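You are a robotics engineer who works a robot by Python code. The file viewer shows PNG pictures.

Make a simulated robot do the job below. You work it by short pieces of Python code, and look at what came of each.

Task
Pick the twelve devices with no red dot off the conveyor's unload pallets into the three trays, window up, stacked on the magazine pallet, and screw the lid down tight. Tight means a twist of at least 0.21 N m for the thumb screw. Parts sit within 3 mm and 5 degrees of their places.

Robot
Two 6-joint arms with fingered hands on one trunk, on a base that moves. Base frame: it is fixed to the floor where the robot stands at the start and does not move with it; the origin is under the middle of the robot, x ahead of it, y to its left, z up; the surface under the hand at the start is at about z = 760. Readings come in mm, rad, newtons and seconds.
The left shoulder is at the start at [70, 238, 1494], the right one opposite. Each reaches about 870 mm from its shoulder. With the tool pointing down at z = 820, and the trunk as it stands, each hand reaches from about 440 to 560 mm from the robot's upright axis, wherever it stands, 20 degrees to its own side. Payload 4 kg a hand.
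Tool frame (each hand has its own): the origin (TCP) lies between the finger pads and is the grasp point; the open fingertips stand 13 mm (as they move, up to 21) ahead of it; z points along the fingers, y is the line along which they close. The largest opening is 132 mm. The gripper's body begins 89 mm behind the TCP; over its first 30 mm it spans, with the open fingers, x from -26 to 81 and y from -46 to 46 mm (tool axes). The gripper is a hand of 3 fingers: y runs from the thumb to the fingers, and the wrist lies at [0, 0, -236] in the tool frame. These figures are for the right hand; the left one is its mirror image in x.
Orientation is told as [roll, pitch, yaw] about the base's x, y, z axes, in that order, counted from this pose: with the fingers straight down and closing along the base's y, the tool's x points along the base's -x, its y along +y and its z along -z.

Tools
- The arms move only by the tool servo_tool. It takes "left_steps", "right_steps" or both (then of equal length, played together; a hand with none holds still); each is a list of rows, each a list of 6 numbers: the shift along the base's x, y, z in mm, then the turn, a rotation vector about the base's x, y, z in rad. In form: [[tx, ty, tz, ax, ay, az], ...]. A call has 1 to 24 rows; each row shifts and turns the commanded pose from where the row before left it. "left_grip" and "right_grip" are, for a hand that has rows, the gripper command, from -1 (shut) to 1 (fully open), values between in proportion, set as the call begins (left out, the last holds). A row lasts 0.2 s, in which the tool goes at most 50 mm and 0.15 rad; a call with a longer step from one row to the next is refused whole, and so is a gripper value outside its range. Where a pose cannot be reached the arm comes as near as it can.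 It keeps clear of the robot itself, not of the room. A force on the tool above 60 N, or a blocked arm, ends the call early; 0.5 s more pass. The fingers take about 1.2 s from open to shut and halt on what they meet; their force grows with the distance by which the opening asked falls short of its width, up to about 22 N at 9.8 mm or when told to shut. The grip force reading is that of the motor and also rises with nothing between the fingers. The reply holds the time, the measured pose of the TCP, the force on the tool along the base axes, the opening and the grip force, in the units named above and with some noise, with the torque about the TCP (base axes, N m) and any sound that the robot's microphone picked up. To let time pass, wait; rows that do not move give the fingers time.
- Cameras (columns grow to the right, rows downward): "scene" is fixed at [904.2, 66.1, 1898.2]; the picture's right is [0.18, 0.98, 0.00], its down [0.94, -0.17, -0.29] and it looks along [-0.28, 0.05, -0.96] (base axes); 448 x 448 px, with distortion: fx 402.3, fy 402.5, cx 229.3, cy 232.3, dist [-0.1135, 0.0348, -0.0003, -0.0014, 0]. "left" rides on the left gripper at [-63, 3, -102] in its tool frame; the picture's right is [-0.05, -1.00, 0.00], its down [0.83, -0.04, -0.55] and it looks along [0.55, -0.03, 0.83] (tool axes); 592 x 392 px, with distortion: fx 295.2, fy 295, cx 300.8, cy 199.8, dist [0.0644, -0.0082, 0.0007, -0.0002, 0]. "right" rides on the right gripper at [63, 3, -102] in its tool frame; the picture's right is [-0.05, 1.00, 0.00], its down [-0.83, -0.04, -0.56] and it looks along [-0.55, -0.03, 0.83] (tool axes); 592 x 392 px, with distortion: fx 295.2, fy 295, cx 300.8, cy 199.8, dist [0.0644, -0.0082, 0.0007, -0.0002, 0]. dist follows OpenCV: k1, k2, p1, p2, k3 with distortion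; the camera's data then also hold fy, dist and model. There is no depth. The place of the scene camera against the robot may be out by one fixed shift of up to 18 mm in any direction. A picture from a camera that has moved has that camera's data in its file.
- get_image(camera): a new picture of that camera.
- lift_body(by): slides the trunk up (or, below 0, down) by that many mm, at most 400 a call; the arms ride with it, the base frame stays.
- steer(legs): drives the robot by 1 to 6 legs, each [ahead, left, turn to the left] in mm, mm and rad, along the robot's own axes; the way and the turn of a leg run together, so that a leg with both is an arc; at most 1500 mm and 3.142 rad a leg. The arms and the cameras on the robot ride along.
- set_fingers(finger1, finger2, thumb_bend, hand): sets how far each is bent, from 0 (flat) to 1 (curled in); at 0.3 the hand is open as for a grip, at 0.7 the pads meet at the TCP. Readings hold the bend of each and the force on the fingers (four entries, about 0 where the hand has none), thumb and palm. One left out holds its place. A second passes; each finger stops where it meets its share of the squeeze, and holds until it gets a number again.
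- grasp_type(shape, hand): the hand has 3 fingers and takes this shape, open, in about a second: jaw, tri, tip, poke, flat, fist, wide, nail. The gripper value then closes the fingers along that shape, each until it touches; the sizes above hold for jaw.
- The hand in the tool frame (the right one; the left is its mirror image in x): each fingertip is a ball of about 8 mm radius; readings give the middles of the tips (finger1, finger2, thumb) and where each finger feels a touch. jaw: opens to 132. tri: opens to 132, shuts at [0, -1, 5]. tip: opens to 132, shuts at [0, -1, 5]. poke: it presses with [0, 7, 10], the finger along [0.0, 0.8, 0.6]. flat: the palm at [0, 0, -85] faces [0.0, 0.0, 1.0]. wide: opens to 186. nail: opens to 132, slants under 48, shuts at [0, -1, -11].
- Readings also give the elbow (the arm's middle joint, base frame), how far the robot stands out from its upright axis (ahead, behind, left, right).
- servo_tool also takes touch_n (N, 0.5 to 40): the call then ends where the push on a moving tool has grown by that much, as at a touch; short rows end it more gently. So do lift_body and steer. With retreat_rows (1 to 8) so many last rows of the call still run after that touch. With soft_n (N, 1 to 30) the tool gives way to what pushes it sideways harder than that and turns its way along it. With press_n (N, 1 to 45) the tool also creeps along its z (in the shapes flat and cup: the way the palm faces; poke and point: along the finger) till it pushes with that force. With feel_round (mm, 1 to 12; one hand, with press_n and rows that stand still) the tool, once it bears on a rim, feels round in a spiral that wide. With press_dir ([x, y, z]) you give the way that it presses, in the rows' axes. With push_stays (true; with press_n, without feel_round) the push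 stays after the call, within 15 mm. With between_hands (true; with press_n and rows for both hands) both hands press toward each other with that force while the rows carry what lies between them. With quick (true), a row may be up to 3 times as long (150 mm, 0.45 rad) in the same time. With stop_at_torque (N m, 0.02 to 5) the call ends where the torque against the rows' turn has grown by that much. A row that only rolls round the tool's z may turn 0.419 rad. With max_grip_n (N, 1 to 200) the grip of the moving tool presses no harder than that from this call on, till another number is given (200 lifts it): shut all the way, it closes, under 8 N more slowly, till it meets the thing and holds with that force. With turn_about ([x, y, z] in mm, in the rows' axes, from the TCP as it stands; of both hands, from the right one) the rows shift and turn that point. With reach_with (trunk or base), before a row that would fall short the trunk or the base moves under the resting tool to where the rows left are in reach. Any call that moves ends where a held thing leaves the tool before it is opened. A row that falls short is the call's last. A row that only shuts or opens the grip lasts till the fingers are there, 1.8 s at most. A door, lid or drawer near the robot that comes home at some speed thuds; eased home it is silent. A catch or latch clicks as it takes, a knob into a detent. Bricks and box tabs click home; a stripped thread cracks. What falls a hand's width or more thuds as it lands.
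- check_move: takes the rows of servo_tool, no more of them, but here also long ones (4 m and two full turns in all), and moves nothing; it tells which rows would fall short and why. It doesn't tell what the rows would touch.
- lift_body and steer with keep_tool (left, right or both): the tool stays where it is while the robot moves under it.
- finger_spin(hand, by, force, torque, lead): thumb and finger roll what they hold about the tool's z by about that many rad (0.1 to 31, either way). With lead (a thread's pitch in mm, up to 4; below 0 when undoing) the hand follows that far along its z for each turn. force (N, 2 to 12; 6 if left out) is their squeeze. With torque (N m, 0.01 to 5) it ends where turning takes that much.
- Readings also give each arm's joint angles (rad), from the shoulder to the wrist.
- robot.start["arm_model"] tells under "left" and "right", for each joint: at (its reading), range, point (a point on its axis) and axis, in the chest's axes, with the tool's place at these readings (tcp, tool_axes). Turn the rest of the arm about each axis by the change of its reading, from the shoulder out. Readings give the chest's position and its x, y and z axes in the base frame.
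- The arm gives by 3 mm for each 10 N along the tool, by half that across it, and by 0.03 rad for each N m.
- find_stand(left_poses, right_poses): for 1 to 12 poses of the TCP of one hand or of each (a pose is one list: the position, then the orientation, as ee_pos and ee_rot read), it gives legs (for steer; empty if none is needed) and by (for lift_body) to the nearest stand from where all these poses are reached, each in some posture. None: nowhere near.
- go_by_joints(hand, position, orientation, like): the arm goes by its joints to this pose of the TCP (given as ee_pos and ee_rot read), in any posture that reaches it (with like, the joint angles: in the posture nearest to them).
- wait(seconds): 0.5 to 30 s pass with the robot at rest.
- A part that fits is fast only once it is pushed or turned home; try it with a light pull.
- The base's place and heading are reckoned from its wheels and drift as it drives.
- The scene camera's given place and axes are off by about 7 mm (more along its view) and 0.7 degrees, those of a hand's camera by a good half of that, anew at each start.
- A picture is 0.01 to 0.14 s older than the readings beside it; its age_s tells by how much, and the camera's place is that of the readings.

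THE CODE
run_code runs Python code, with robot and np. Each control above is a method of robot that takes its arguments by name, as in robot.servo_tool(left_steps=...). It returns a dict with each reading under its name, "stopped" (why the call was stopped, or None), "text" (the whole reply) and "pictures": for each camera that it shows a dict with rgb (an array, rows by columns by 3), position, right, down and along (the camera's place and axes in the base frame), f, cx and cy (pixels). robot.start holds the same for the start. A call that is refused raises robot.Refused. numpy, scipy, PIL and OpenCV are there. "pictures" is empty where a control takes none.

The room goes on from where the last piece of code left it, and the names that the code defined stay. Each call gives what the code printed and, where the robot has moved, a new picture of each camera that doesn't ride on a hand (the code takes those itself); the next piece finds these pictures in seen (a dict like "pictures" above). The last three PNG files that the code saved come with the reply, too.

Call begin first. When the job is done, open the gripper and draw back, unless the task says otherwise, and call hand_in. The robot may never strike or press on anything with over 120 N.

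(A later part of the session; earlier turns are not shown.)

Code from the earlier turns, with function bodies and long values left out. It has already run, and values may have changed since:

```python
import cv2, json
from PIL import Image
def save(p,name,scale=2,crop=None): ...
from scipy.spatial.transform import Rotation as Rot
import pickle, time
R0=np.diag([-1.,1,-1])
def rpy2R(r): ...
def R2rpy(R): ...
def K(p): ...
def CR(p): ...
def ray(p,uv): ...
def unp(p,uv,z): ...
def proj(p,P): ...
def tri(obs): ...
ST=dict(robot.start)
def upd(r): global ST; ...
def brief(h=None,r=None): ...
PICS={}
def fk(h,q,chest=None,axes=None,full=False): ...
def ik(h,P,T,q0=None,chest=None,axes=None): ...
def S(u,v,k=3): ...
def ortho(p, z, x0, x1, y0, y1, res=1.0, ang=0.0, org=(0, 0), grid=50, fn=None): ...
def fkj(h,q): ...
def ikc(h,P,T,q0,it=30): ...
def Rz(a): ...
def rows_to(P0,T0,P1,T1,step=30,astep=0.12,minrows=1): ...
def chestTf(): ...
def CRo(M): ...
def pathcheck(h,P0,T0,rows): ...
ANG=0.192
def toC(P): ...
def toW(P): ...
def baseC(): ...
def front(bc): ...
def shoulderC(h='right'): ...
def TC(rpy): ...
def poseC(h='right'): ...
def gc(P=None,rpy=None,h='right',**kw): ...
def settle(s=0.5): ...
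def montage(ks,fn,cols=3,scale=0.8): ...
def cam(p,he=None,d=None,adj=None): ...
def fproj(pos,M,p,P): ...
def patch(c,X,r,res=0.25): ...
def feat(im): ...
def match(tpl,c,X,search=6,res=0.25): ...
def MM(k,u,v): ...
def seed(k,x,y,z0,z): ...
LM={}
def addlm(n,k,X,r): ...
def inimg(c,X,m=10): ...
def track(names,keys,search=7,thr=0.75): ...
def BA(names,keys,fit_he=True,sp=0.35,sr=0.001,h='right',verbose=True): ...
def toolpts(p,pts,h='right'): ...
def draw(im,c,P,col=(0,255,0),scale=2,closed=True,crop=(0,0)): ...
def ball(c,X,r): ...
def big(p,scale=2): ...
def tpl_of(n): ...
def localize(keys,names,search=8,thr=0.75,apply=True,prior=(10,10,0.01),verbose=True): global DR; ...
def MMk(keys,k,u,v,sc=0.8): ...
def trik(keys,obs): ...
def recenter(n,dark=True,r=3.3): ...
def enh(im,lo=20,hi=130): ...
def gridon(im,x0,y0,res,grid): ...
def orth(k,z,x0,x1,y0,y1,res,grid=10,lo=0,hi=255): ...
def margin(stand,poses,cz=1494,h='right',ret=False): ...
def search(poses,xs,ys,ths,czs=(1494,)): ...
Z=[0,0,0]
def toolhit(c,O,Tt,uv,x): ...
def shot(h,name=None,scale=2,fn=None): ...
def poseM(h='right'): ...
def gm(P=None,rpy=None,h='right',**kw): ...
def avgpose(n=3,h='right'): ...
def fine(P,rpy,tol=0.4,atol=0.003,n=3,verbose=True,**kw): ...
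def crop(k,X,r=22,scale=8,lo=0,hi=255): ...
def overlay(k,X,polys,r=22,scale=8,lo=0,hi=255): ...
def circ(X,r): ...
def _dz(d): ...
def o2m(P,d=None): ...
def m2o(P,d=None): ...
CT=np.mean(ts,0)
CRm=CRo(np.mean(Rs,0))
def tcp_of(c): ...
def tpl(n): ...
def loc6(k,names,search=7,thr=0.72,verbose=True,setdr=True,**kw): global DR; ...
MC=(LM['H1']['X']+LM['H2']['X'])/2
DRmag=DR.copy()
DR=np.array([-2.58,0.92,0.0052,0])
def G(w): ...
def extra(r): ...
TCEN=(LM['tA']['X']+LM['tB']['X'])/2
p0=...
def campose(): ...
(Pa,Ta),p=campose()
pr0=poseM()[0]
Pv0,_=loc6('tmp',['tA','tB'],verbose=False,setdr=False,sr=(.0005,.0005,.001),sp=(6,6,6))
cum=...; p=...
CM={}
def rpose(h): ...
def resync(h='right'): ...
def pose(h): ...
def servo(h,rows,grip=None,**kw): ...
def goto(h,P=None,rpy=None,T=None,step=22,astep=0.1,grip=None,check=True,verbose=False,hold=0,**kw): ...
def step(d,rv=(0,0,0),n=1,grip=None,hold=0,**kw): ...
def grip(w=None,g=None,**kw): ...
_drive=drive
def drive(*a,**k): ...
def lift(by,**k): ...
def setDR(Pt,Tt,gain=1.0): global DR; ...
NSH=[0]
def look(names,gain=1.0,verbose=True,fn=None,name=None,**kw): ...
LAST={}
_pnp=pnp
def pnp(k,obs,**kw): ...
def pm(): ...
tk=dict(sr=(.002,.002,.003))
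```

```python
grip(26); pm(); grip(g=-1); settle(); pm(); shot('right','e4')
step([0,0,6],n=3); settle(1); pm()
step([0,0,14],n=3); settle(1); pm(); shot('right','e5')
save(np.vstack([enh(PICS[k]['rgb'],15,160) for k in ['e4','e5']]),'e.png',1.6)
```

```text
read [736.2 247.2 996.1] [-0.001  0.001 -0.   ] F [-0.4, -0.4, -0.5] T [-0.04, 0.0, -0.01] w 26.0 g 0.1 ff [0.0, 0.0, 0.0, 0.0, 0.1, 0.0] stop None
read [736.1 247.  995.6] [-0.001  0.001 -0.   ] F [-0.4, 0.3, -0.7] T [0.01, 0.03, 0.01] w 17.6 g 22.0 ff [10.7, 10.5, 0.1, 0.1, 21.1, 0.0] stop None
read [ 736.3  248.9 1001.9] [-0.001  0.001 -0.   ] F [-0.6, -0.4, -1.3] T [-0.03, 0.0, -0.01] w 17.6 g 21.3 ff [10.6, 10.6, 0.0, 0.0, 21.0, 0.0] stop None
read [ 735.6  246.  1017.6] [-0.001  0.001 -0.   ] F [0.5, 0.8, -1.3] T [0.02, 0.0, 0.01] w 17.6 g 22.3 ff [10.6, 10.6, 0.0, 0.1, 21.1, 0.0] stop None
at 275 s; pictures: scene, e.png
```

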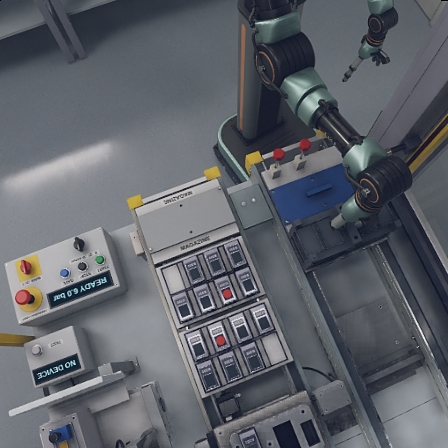

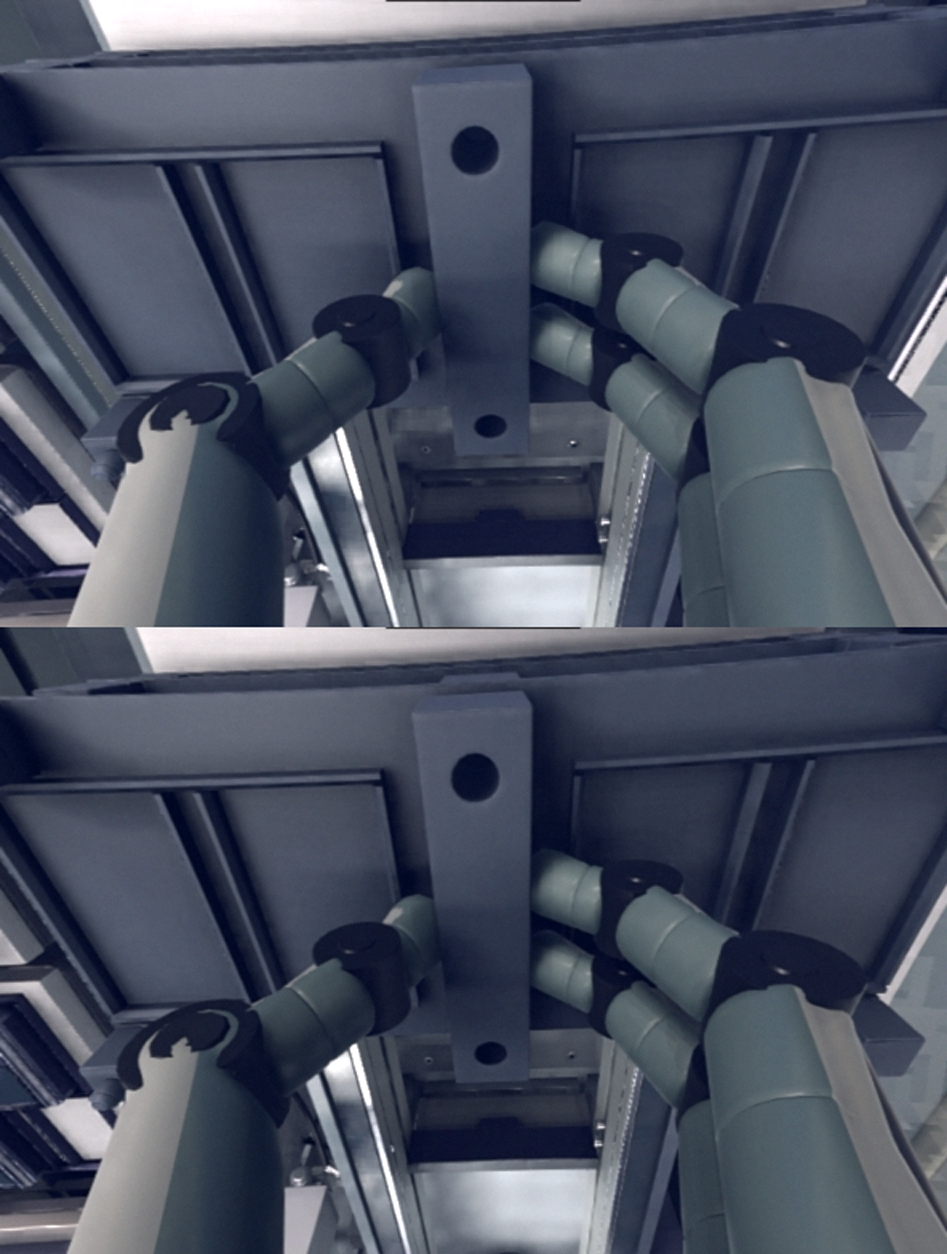

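```python
for k in ['e1','e2','d0','d1']: loc6(k,['tA','tB','lB','lD'],setdr=False,verbose=False,**tk)
Image.fromarray(np.vstack([orth(k,979.5,675,800,125,370,0.2,10,20,130) for k in ['e1','v3']])).save('o.png')
TRL=[]
for n,x,y in [('r1',701.5,177),('r2',701.5,221),('r3',701.5,272),('r4',701.5,316),('r5',769,177),('r6',769,221),('r7',769,272),('r8',769,316)]:
    addlm(n,'e1',[x,y,979.5],7); TRL.append(n)
kt=['c0','c1','c2','c4','c5','d0','d1','d2','e1','e2','v1','v2','v3']
for it in range(2):
    track(TRL+['tA','tB'],kt,search=3,thr=0.8)
    for n in TRL:
        obs=[(cam(k),uv) for k,uv in LM[n]['obs'].items() if 'adj' in PICS[k] or k[0]=='c']
        if len(obs)>2:
            X,e=tri(obs); LM[n]['X']=X
            if it: print(n,np.round(X,2),len(obs),np.abs(e).max())
```

```text
r1 [701.17 178.05 981.19] 11 1.8
r2 [701.34 221.33 980.56] 10 1.4
r3 [701.43 271.91 980.22] 9 0.8
r4 [701.23 315.05 981.06] 10 1.3
r5 [768.52 177.75 980.16] 8 1.6
r6 [769.08 221.28 979.37] 11 1.4
r7 [769.43 272.12 978.7 ] 7 1.3
r8 [768.25 315.36 980.43] 8 1.3
at 275 s; pictures: o.png
```

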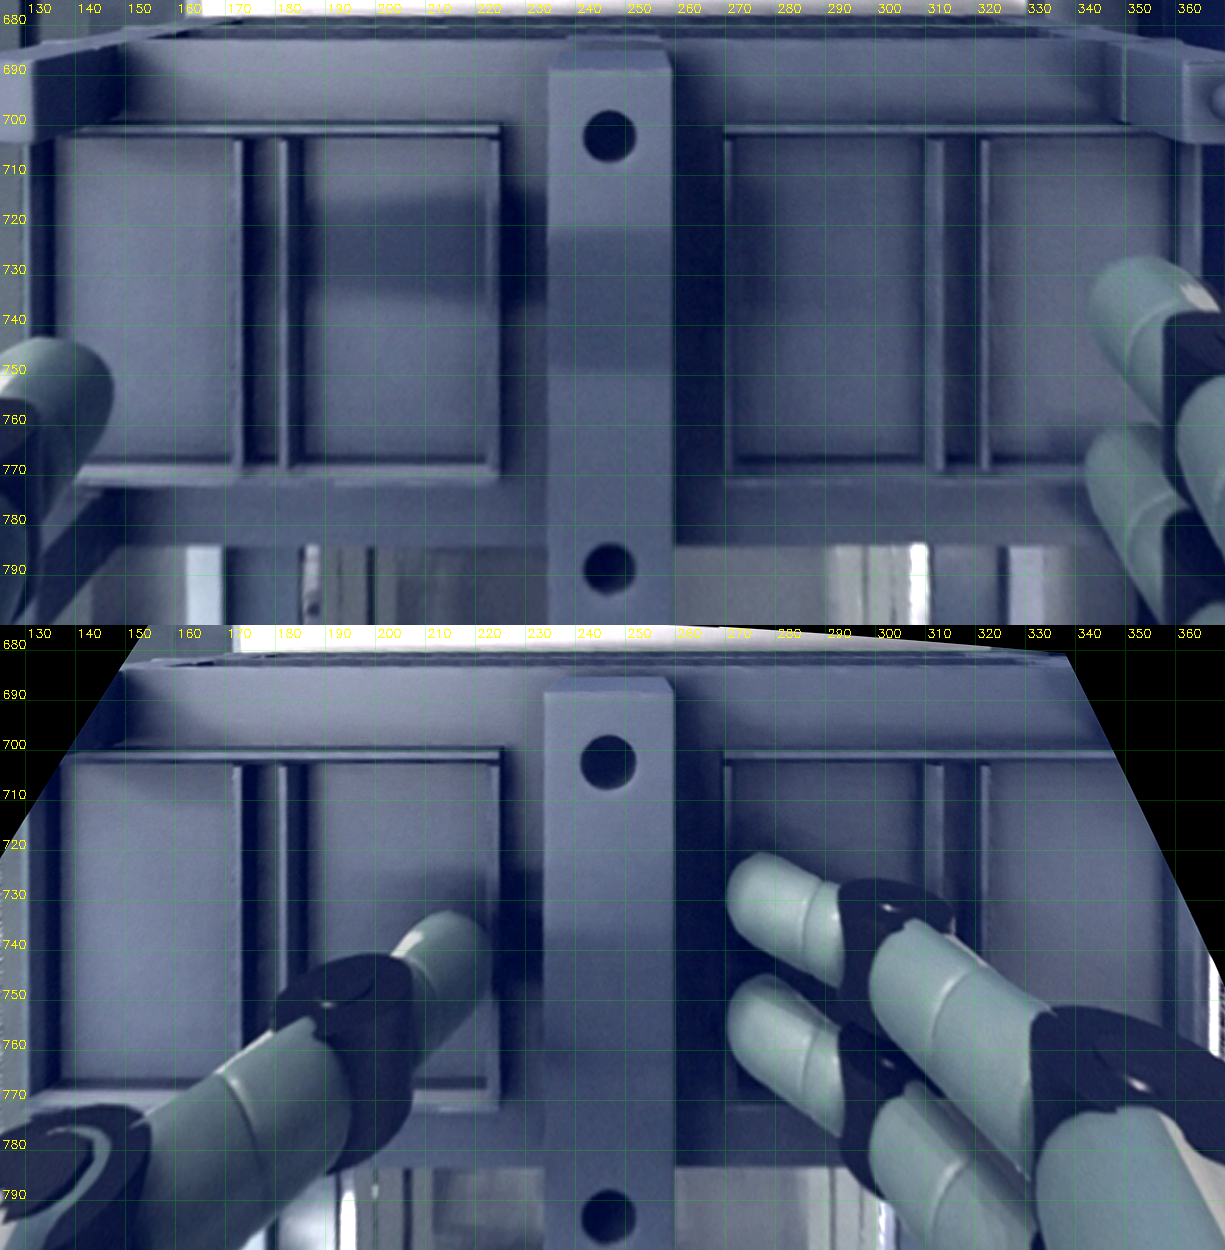

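```python
TRAY=[]
for n in ['r1','r2','r3','r4','tA','tB']:
    addlm('h'+n,'v3',LM[n]['X'],LM[n]['r']); TRAY.append('h'+n)
addlm('hend','v3',[785.8,247,998.7],13); TRAY.append('hend')
def inhand(k,names,P0,T0,search=4,sp=(6,6,4),sr=(.03,.03,.03)):
    # pose of the TCP in the object's own map (P0,T0 = first guess)
    p=dict(PICS[k]); p.pop('adj',None); p['DR']=np.zeros(4)
    Tw=Rz(ANG)@T0; M=Tw@CRm; p.update(position=toW(P0)+Tw@CT,right=M[:,0],down=M[:,1],along=M[:,2]); PICS['_ih']=p
    return loc6('_ih',names,search=search,setdr=False,verbose=False,sp=sp,sr=sr)
for k in ['v3','e4','e5']:
    Pt,Tt=inhand(k,TRAY,TCEN+[0,0,-1.5],R0); print(k,np.round(Pt-TCEN,2),np.round(R2rpy(Tt),4),LAST)
```

```text
v3 [ 0.27 -0.8  -1.52] [-0.0024 -0.0009 -0.0001] {'n': '7/7', 'med': 0.01, 'names': ['hr1', 'hr2', 'hr3', 'hr4', 'htA', 'htB', 'hend']}
e4 [ 0.3  -0.61 -2.04] [-0.0012 -0.0008 -0.0007] {'n': '7/7', 'med': 0.08, 'names': ['hr1', 'hr2', 'hr3', 'hr4', 'htA', 'htB', 'hend']}
e5 [ 0.33 -0.64 -2.07] [ 0.0046  0.002  -0.0006] {'n': '6/6', 'med': 0.07, 'names': ['hr1', 'hr2', 'hr3', 'hr4', 'htA', 'htB']}
at 275 s; pictures: none, as the robot has not moved
```

```python
ih,Th=Pt-TCEN,R2rpy(Tt)
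gm([730,247,1030],Z,step=10); gm([680,0,1028],Z,step=18); DR=DRmag.copy(); gm([600,-92,1010],Z,step=15); 
tgt=np.array([MC[0]+ih[0],MC[1]+ih[1],MC[2]+25.33+ih[2]]); print(tgt)
gm(tgt+[0,0,35],Th,step=12)
MAGL=['H1','H2','M','GA','NE','R1','R2','T01','T02','T03','T10','T13','W1','W2','nM','nG','nE']
look(MAGL); print(LAST)
gm(tgt+[0,0,14],Th,step=7); k=look(MAGL,gain=.5,fn='v.png'); print(LAST); pm()
Pt,Tt=inhand(k,TRAY,TCEN+ih,R0); print(np.round(Pt-TCEN,2),np.round(R2rpy(Tt),4),LAST)
```

```text
[558.05418406 -92.61319737 955.46671674]
v4 seen TCP [558.58 -90.64 991.7 ] [-0.0011 -0.0018 -0.0036] off [0.53 1.98 1.24] n 5/5 med 0.07 DR [ 1.076  5.609 -0.     1.733]
{'n': '5/5', 'med': 0.07, 'names': ['R1', 'T01', 'T02', 'T10', 'T13']}
v5 seen TCP [557.87 -94.9  969.29] [-0.0009  0.0007 -0.0021] off [-0.18 -2.29 -0.17] n 3/3 med 0.06 DR [ 1.055e+00  4.433e+00 -1.000e-03  1.647e+00]
{'n': '3/3', 'med': 0.06, 'names': ['T02', 'T10', 'T13']}
read [559.5 -93.8 969.5] [ 0.001  0.001 -0.008] F [-1.0, 0.7, -2.2] T [-0.02, 0.0, -0.01] w 17.6 g 21.4 ff [10.4, 10.4, 0.0, 0.0, 20.7, 0.0] stop None
[ 0.32 -0.62 -1.93] [ 0.0058  0.0023 -0.0009] {'n': '6/6', 'med': 0.19, 'names': ['hr1', 'hr2', 'hr3', 'hr4', 'htA', 'htB']}
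at 286 s; pictures: scene, v.png
```

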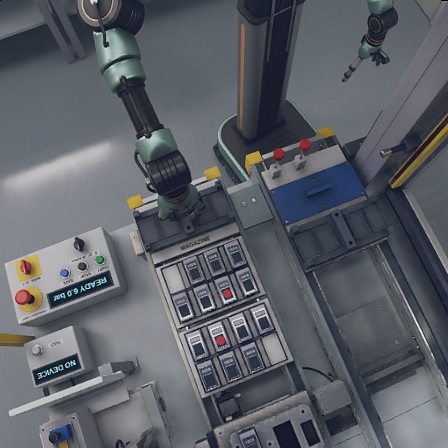

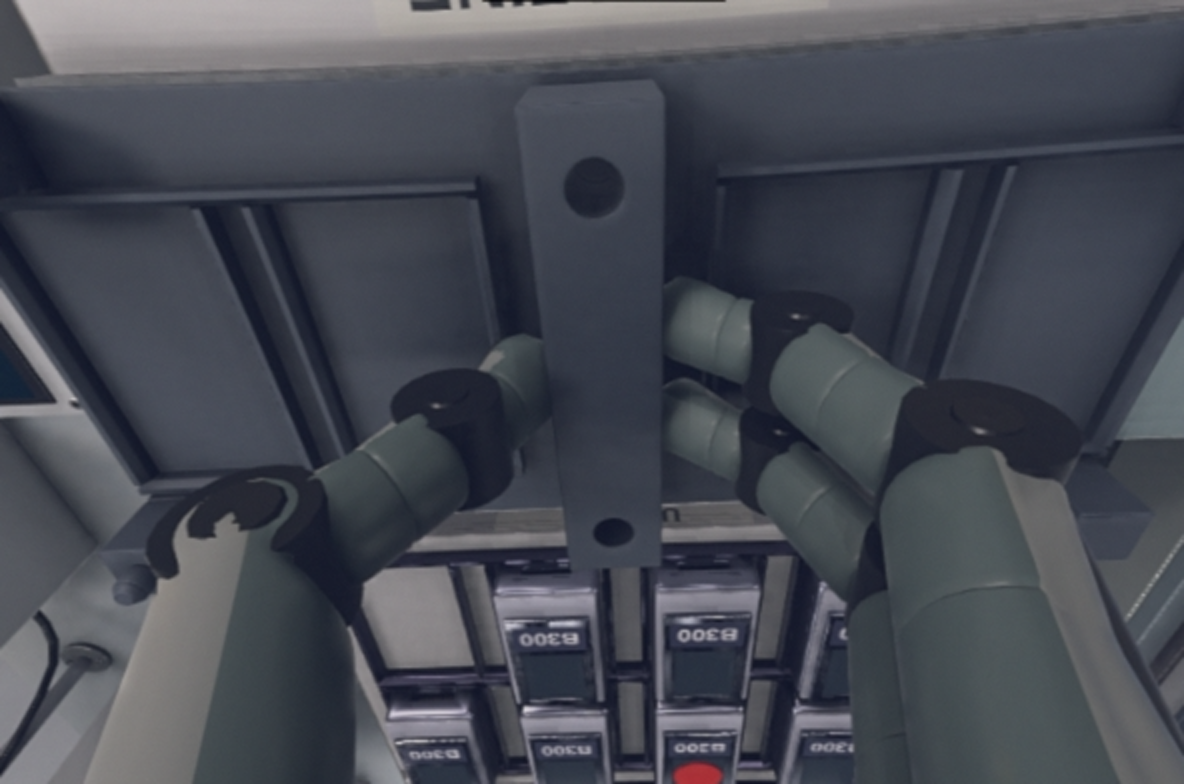

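```python
def gray(p): return cv2.GaussianBlur(p['rgb'].astype('f4').mean(2),(0,0),0.7)
def pixmatch(g0,uv0,g1,uv1,hw=(9,9),search=7):
    t=cv2.getRectSubPix(g0,(2*hw[0]+1,2*hw[1]+1),tuple(map(float,uv0))); im=cv2.getRectSubPix(g1,(2*(hw[0]+search)+1,2*(hw[1]+search)+1),tuple(map(float,uv1)))
    m=cv2.matchTemplate(im,t,cv2.TM_CCOEFF_NORMED); i,j=np.unravel_index(m.argmax(),m.shape); s=m[i,j]
    if i in(0,m.shape[0]-1) or j in(0,m.shape[1]-1): return None,0
    di=.5*(m[i-1,j]-m[i+1,j])/(m[i-1,j]-2*s+m[i+1,j]); dj=.5*(m[i,j-1]-m[i,j+1])/(m[i,j-1]-2*s+m[i,j+1])
    return np.array(uv1)+[j+dj-search,i+di-search],s
def feats(k,boxes,n=12):
    c=cam(k); g=gray(PICS[k]); out=[]
    for (u0,v0,u1,v1,z) in boxes:
        m=np.zeros(g.shape,'u1'); m[v0:v1,u0:u1]=1
        f=cv2.goodFeaturesToTrack(g,n,0.08,9,mask=m,blockSize=7)
        for uv in (f.reshape(-1,2) if f is not None else []): out.append((k,uv.astype(float),unp(c,uv,z)))
    return out
def locpix(k,F,search=8,thr=0.85,**kw):
    p=PICS[k]; p.pop('adj',None); g1=gray(p); G_={r:gray(PICS[r]) for r in {f[0] for f in F}}
    for it in range(2):
        c=cam(k); obs=[]
        for i,(r,uv0,X) in enumerate(F):
            if not inimg(c,X,3): continue
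            hw=(9,int(min(9,uv0[1]-2)))
            uv,s=pixmatch(G_[r],uv0,g1,proj(c,X),hw,search if it==0 else 3)
            if uv is not None and s>thr: obs.append((X,uv,i))
        p['adj'],e=pnp(k,obs,**kw)
    p['tcp']=tcp_of(cam(k)); return p['tcp']
def lookpix(F,gain=1.0,fn=None,**kw):
    settle(); NSH[0]+=1; k='v%d'%NSH[0]; shot('right',k,fn=fn); Pt,Tt=locpix(k,F,**kw); cur=poseM()[0]; setDR(Pt,Tt,gain)
    print(k,'seen TCP',np.round(Pt,2),np.round(R2rpy(Tt),4),'off',np.round(Pt-cur,2),'n',LAST['n'],'med',LAST['med'],'DR',np.round(DR,3)); return k
F0=feats('e0',[(200,300,235,345,925),(250,305,300,385,942),(330,305,375,385,942),(205,355,235,385,942),(210,5,370,9,922.8)],8)
print(len(F0))
Pt,Tt=locpix('v5',F0); print(Pt,R2rpy(Tt),LAST)
print(PICS['v5']['adj'])
```

```text
20
[558.34854914 -94.44259472 968.86341642] [-0.00154611 -0.00037361 -0.00467116] {'n': '18/18', 'med': 0.13, 'names': [0, 1, 3, 4, 6, 7, 8, 9, 10, 11, 12, 13, 14, 15, 16, 17, 18, 19]}
[-4.41235036e-01 -1.46314154e+00 -1.09686077e+00 -1.66002314e-03
 -2.55554493e-04  3.10347300e-03]
at 286 s; pictures: none, as the robot has not moved
```

```python
def corr_to(P,rpy,k,gain=1.0,n=1):
    Pt,Tt=PICS[k]['tcp']; d=(np.array(P)-Pt)*gain; rv=Rot.from_matrix(rpy2R(rpy)@Tt.T).as_rotvec()*gain
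    return step(d,rv,n=n)
Th=np.array([0.005,0.002,-0.0007])
corr_to(tgt+[0,0,11],Th,'v5',gain=0.8); k=lookpix(F0)
Pt=PICS[k]['tcp'][0]; d=(tgt-Pt)*[.5,.5,1]
if np.abs(d[:2]).max()<0.6:
    r=step(d+[0,0,-2],n=8,touch_n=4); settle(1); pm(); k=lookpix(F0,fn='v.png')
    Pt,Tt=inhand(k,TRAY,TCEN+ih,R0); print(np.round(Pt-TCEN,2),np.round(R2rpy(Tt),4),LAST)
```

```text
v6 seen TCP [558.04 -92.87 966.94] [ 0.0081 -0.0032 -0.004 ] off [ 0.31 -0.58 -0.52] n 16/16 med 0.15 DR [ 1.937  3.599 -0.007  1.127]
read [558.5 -92.5 955.8] [ 0.006 -0.004 -0.015] F [0.6, -0.9, 2.2] T [-0.03, 0.01, -0.01] w 17.7 g 22.2 ff [10.9, 10.7, 0.0, 0.0, 22.3, 0.1] stop None
v7 seen TCP [557.56 -93.61 954.86] [ 0.0074 -0.0063 -0.0028] off [-0.49 -0.87  1.4 ] n 9/9 med 0.28 DR [ 1.339  2.782 -0.005  2.524]
[ 0.32 -0.51 -2.23] [ 0.0057 -0.0003 -0.0015] {'n': '6/6', 'med': 0.15, 'names': ['hr1', 'hr2', 'hr3', 'hr4', 'htA', 'htB']}
at 291 s; pictures: scene, v.png
```

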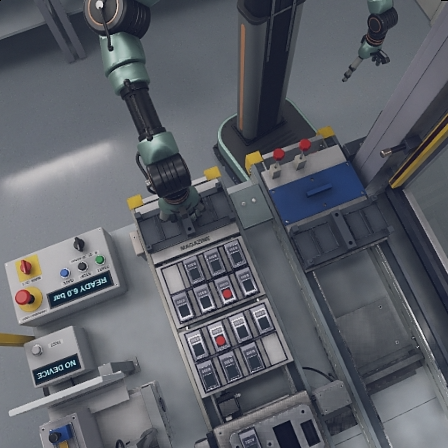

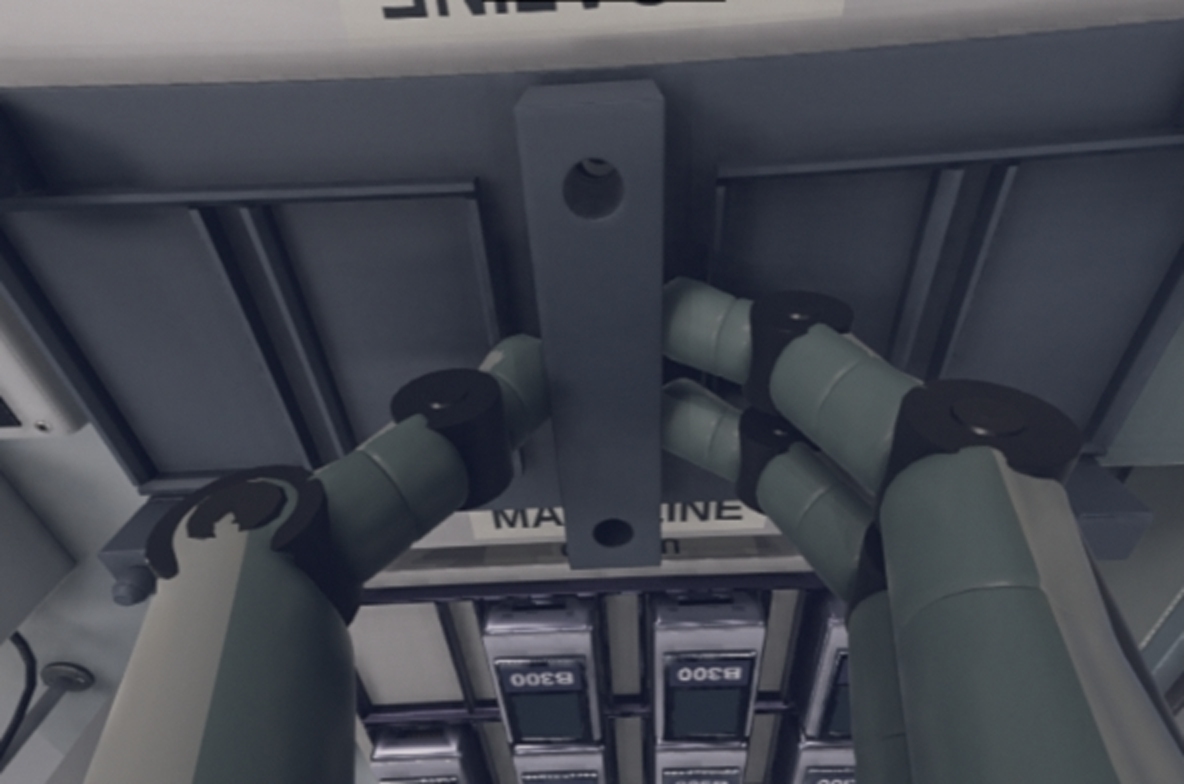

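```python
grip(44); step([0,0,30],n=3); grip(g=1); gm([558,-92,1020],Z,step=12)
k1=look(MAGL,name='g0'); 
gm([590,-60,1005],Z,step=12); look(MAGL,name='g1')
gm([580,-130,1005],Z,step=12); look(MAGL,name='g2')
def circtpl(r,R=7,dark=True):
    g=np.arange(-R,R+.01,.25); D=np.hypot(*np.meshgrid(g,g)); return cv2.GaussianBlur((D>r).astype('f4')*(1 if dark else -1),(0,0),2)
def findholes(keys,ztop,r=4.5,cen=None,dark=True):
    cen=MC if cen is None else cen; out=[]
    for dx in(-38,38):
        obs=[]
        for k in keys:
            c=cam(k); X0=np.array([cen[0]+dx,cen[1],ztop])
            if not inimg(c,X0): continue
            X,s=match(circtpl(r,dark=dark),c,X0,5)
            if X is not None and s>0.6: obs.append((c,proj(c,X),X))
        X,e=tri([o[:2] for o in obs]) if len(obs)>1 else (obs[0][2],0)
        print(' hole',np.round(X,2),'on plane',np.round(np.mean([o[2] for o in obs],0),2),len(obs)); out.append(np.mean([o[2] for o in obs],0))
    d=out[1]-out[0]; C=(out[0]+out[1])/2; yaw=np.arctan2(d[1],d[0]); print(' centre',np.round(C,2),'yaw',round(yaw,4),'span',round(np.linalg.norm(d),2)); return C,yaw
C1,yaw1=findholes(['g0','g1','g2'],957.5)
Image.fromarray(np.vstack([orth(k,940,500,615,-215,30,0.2,10,20,130) for k in ['g1','g2']])).save('o.png')
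save(PICS['g0'],'v.png',2)
```

```text
g0 seen TCP [ 557.81  -91.9  1019.18] [-0.0041 -0.0045  0.0049] off [-0.19  0.1  -0.82] n 10/10 med 0.08 DR [ 6.880e-01  3.090e+00 -1.000e-03  1.702e+00]
g1 seen TCP [ 589.73  -58.14 1005.47] [-0.0008 -0.0032 -0.0042] off [-0.27  1.86  0.47] n 10/10 med 0.13 DR [ 0.677  4.908 -0.005  2.172]
g2 seen TCP [ 580.04 -129.86 1003.22] [-0.0007 -0.0036 -0.0048] off [ 0.04  0.14 -1.78] n 6/6 med 0.09 DR [ 1.355  4.953 -0.009  0.393]
 hole [519.34 -92.19 957.5 ] on plane [519.34 -92.19 957.5 ] 1
 hole [594.62 -92.4  957.95] on plane [594.87 -92.42 957.5 ] 3
 centre [557.1  -92.31 957.5 ] yaw -0.003 span 75.52
at 300 s; pictures: scene, o.png, v.png
```

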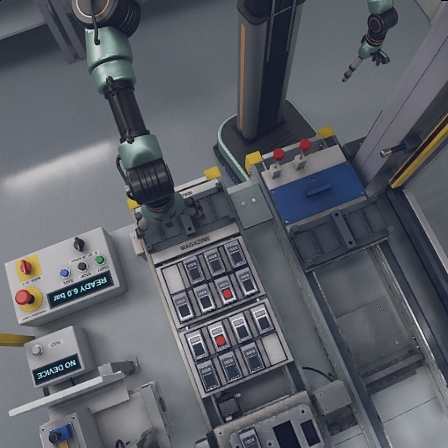

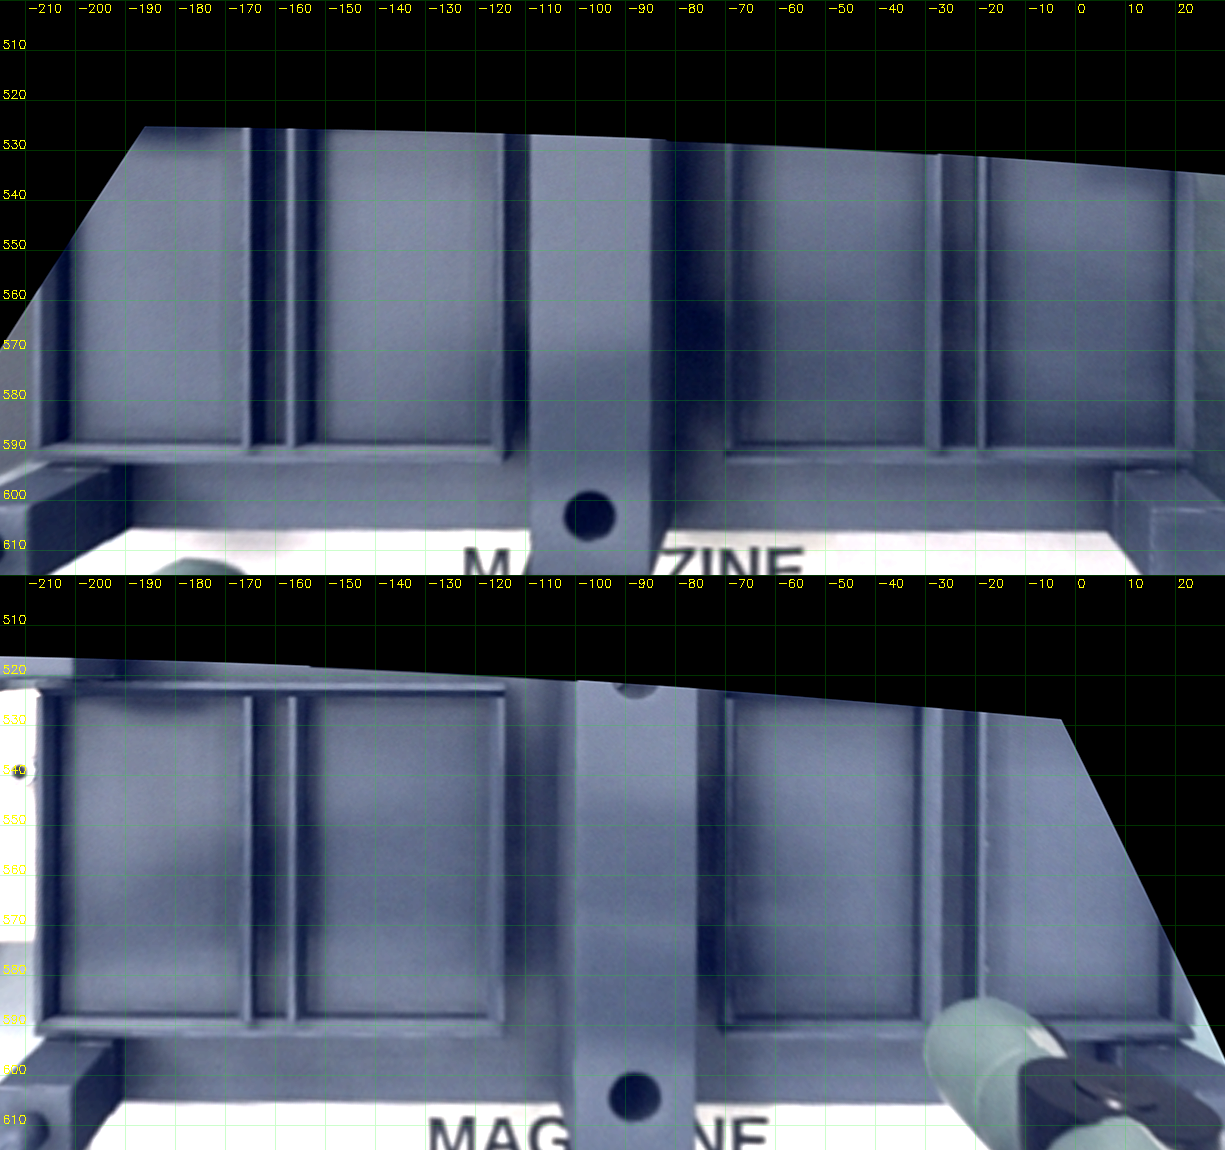

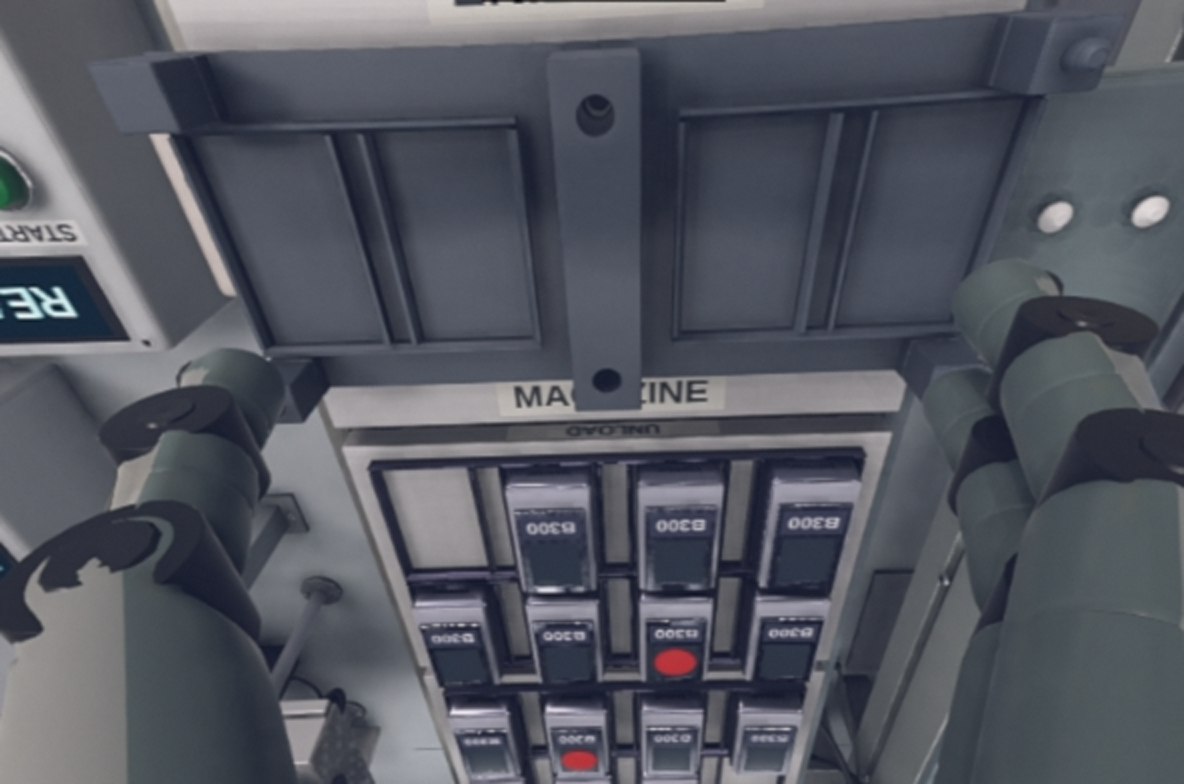

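```python
ROWX=[685.7,757.2,851.8,923.1]; COLY=[-172,-118.7,-65.3,-12]
far=[([923,-172,942],Z),([923,-65,942],Z),([923,-172,985],Z),([923,-65,985],Z),([852,-12,942],Z)]
near=[([557,-186,955],Z),([557,2,955],Z),([557,-186,1040],Z),([557,2,1040],Z),([686,-12,942],Z),([757,-172,942],Z),([757,-12,942],Z)]
res=[]
t0=time.time()
for th in [0.3,0.45,0.6,0.75,0.9,1.05]:
    x=430-front([0,0,th])
    for y in range(-200,160,40):
        mf=max((margin((x,y,th),far,cz),cz) for cz in [1494,1450,1400,1350,1300])
        mn=margin((x,y,th),near,1494)
        res.append((round(min(mf[0],mn),2),round(mf[0],2),mf[1],round(mn,2),round(x),y,th))
res.sort(reverse=True)
for r_ in res[:14]: print([float(a) for a in r_])
print(time.time()-t0)
```

```text
[0.01, 0.22, 1350.0, 0.01, 135.0, -160.0, 0.9]
[-0.01, 0.34, 1400.0, -0.01, 148.0, -200.0, 1.05]
[-0.06, 0.13, 1300.0, -0.06, 135.0, -200.0, 0.9]
[-0.08, 0.18, 1350.0, -0.08, 129.0, -80.0, 0.75]
[-0.08, 0.07, 1300.0, -0.08, 129.0, -40.0, 0.6]
[-0.09, 0.12, 1300.0, -0.09, 129.0, -120.0, 0.75]
[-0.18, -0.05, 1300.0, -0.18, 129.0, -160.0, 0.75]
[-0.21, -0.01, 1300.0, -0.21, 129.0, -80.0, 0.6]
[-0.22, -0.22, 1300.0, -0.2, 136.0, 0.0, 0.45]
[-0.24, -0.17, 1300.0, -0.24, 136.0, -40.0, 0.45]
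[-0.25, -0.1, 1300.0, -0.25, 129.0, -200.0, 0.75]
[-0.26, -0.26, 1300.0, -0.04, 136.0, 40.0, 0.45]
[-0.3, -0.3, 1350.0, -0.15, 149.0, 80.0, 0.3]
[-0.31, -0.13, 1300.0, -0.31, 129.0, -120.0, 0.6]
4.65686559677124
at 300 s; pictures: none, as the robot has not moved
```

```python
near2=[([557,-186,955],Z),([557,2,955],Z),([557,-186,1010],Z),([557,2,1010],Z),([686,-12,942],Z),([686,-119,942],Z),([757,-172,942],Z)]
res=[]
for th in [0.6,0.68,0.75,0.82,0.9,1.0]:
    x=425-front([0,0,th])
    for y in range(-220,40,20):
        mf=max((margin((x,y,th),far,cz),cz) for cz in [1400,1350,1300])
        mn=margin((x,y,th),near2,1494)
        res.append((round(min(mf[0],mn),2),round(mf[0],2),mf[1],round(mn,2),round(x),y,th))
res.sort(reverse=True)
for r_ in res[:10]: print([float(a) for a in r_])
st=res[0][4:]
for o in margin(st,near2,1494,ret=True)+margin(st,far,res[0][2],ret=True): print(o)
```

```text
[0.12, 0.3, 1400.0, 0.12, 138.0, -160.0, 1.0]
[0.11, 0.23, 1400.0, 0.11, 138.0, -180.0, 1.0]
[0.11, 0.22, 1350.0, 0.11, 130.0, -120.0, 0.9]
[0.11, 0.17, 1350.0, 0.11, 124.0, -60.0, 0.75]
[0.1, 0.23, 1350.0, 0.1, 130.0, -140.0, 0.9]
[0.1, 0.22, 1350.0, 0.1, 126.0, -100.0, 0.82]
[0.1, 0.11, 1300.0, 0.1, 124.0, 0.0, 0.6]
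[0.09, 0.24, 1350.0, 0.09, 138.0, -200.0, 1.0]
[0.08, 0.1, 1300.0, 0.08, 123.0, -40.0, 0.68]
[0.06, 0.11, 1300.0, 0.06, 124.0, -80.0, 0.75]
([557, -186, 955], np.float64(0.37), [-0.78, 0.82, 0.0, 2.15, 0.58, -1.24, -0.14])
([557, 2, 955], np.float64(0.18), [-0.16, 0.1, 0.0, 1.88, 0.1, -1.72, -0.54])
([557, -186, 1010], np.float64(0.17), [-0.98, 1.38, 0.0, 2.31, 0.71, -1.0, 0.34])
([557, 2, 1010], np.float64(0.12), [-0.14, 0.12, 0.0, 2.03, 0.13, -1.89, -0.51])
([686, -12, 942], np.float64(0.42), [0.02, 0.41, 0.0, 1.56, 0.41, -1.58, -0.58])
([686, -119, 942], np.float64(0.62), [-0.31, 0.73, 0.0, 1.73, 0.7, -1.39, -0.46])
([757, -172, 942], np.float64(0.78), [-0.33, 0.92, 0.0, 1.54, 0.93, -1.23, -0.6])
([923, -172, 942], np.float64(0.5), [0.29, 0.94, 0.0, 0.95, 0.89, -1.47, -1.06])
([923, -65, 942], np.float64(0.3), [0.63, 0.7, 0.0, 0.75, 0.55, -1.52, -1.06])
([923, -172, 985], np.float64(0.46), [0.25, 1.02, 0.0, 1.06, 0.97, -1.54, -1.0])
([923, -65, 985], np.float64(0.37), [0.6, 0.75, 0.0, 0.89, 0.6, -1.64, -1.01])
([852, -12, 942], np.float64(0.36), [0.45, 0.62, 0.0, 1.13, 0.55, -1.65, -0.82])
at 300 s; pictures: none, as the robot has not moved
```

```python
gm([580,-110,1028],Z,step=10)
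drive(-60,412,0.2); 
c,A=chestTf(); goto('right',c+A@np.array([400,-400,1032-c[2]]),T=A@rpy2R([0,0,-0.75]))
drive(-60,-60,0.2); drive(-60,-60,0.75); pm()
drive(85,-60,0.75); pm()
DR=np.array([0.5,3.,0.,0.]); k=look(MAGL,search=12,fn='v.png')
```

```text
base C [-6.09750e+01  4.07422e+02  2.03000e-01] front 208 stopped None
base C [-66.248 -54.663   0.194] front 201 stopped None
base C [-59.576 -59.118   0.751] front 242 stopped None
read [ 510.2  -77.6 1030.2] [-0.001  0.005 -0.019] F [-0.1, -0.1, 0.0] T [-0.02, 0.02, 0.03] w 129.6 g 0.2 ff [0.0, 0.0, 0.0, 0.0, 0.1, 0.1] stop None
base C [ 92.136 -61.614   0.746] front 394 stopped None
read [ 659.   -78.2 1029.2] [-0.001  0.005 -0.017] F [0.4, 0.0, 0.2] T [0.0, 0.04, 0.04] w 129.6 g 0.0 ff [0.1, 0.0, 0.0, 0.1, 0.0, 0.1] stop None
v11 seen TCP [ 659.66  -80.39 1030.26] [-0.0013  0.0026 -0.0057] off [ 2.26 -0.63  0.56] n 9/9 med 0.06 DR [2.576e+00 2.243e+00 2.000e-03 5.570e-01]
at 314 s; pictures: scene, v.png
```

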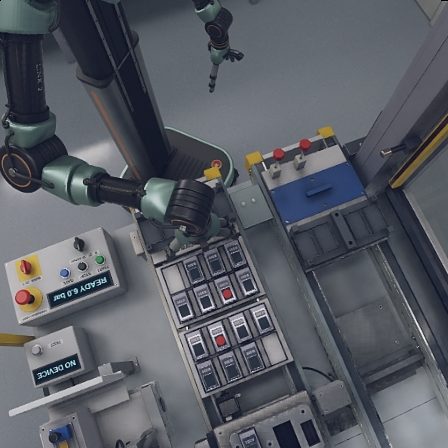

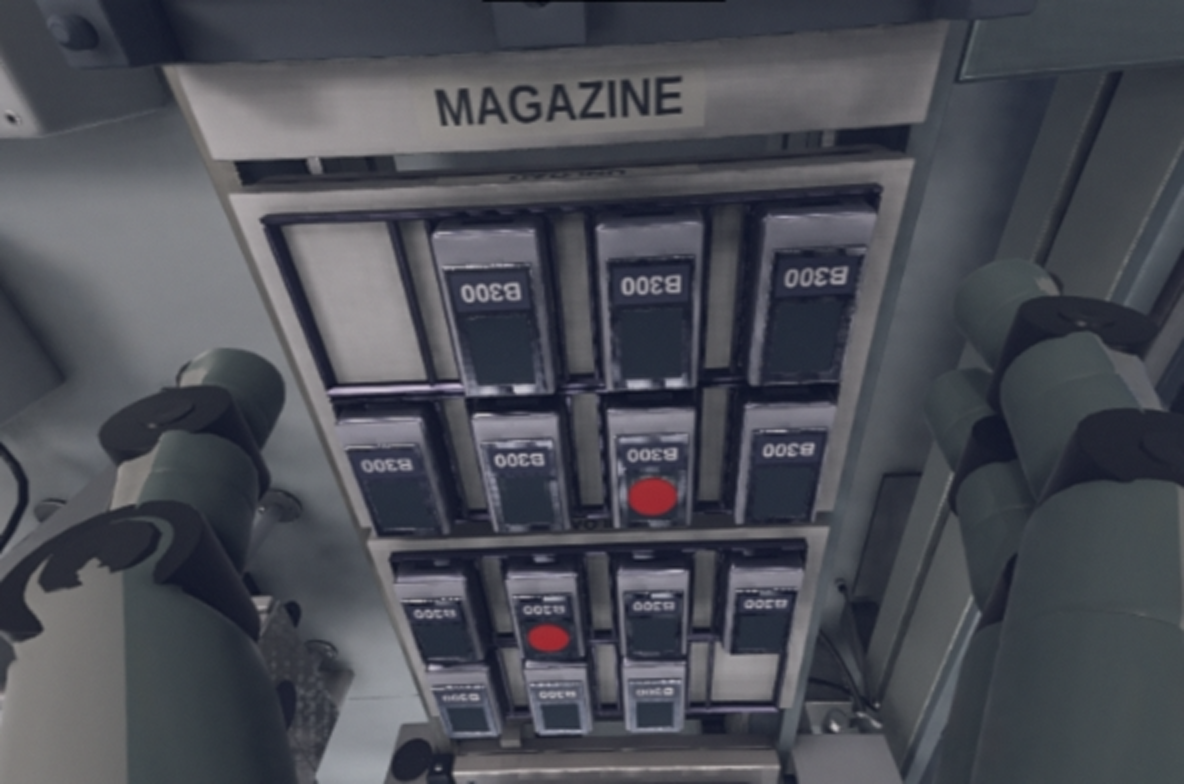

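```python
drive(120,-61,0.746,touch_n=10); 
gm([760,-92,1015],Z); look(MAGL,name='h0',search=9)
lift(-140,keep_tool='right'); brief(); 
gm([760,-92,1015],Z); look(MAGL,name='h1',search=9)
gm([820,-92,1015],Z); look(MAGL,name='h2',fn='v.png') if False else (settle(),shot('right','h2',fn='v.png'))
gm([850,-50,1000],Z); settle(); shot('right','h3')
gm([850,-130,1000],Z); settle(); shot('right','h4')
gm([890,-92,1000],Z); settle(); shot('right','h5')
montage(['h1','h3','h4','h5'],'m.png',cols=2,scale=1.3); brief('right')
```

```text
base C [119.534 -57.975   0.75 ] front 421 stopped None
h0 seen TCP [ 760.52  -94.79 1013.39] [-0.0026  0.0035 -0.0065] off [ 0.52 -2.79 -1.61] n 4/4 med 0.26 DR [ 3.712  0.464 -0.004 -1.05 ]
left pos [-18.9, 213.0, 553.3] rot [0.002, 0.01, 0.941] F [1.0, -0.1, 0.3] T [-0.01, 0.01, 0.02] w 132.0 g 0.0 q [-0.49, 0.059, 0.0, 1.147, 0.086, -0.663, 1.531]
right pos [764.3, 49.8, 1014.8] rot [0.001, 0.002, 0.188] F [0.4, 0.4, -0.2] T [-0.02, 0.01, 0.01] w 129.6 g 0.0 q [0.197, 0.915, 0.0, 1.782, 0.96, -1.895, -0.642]
  t 320.8 stopped None base [128.5, -34.1, 0.942] chest [130.5, -34.4, 1352.7]
h1 seen TCP [ 757.59  -90.18 1015.44] [-0.0023 -0.0062  0.0029] off [-2.41  1.82  0.44] n 4/4 med 0.41 DR [ 1.037e+00  1.842e+00 -1.000e-03 -6.050e-01]
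right pos [892.5, 79.0, 1000.7] rot [-0.003, -0.001, 0.198] F [0.9, -0.4, -0.2] T [0.01, -0.01, -0.02] w 129.6 g 0.1 q [0.674, 0.681, 0.0, 1.089, 0.534, -1.841, -1.136]
  t 328.2 stopped None base [128.5, -34.1, 0.942] chest [130.5, -33.2, 1352.5]
at 328 s; pictures: scene, v.png, m.png
```

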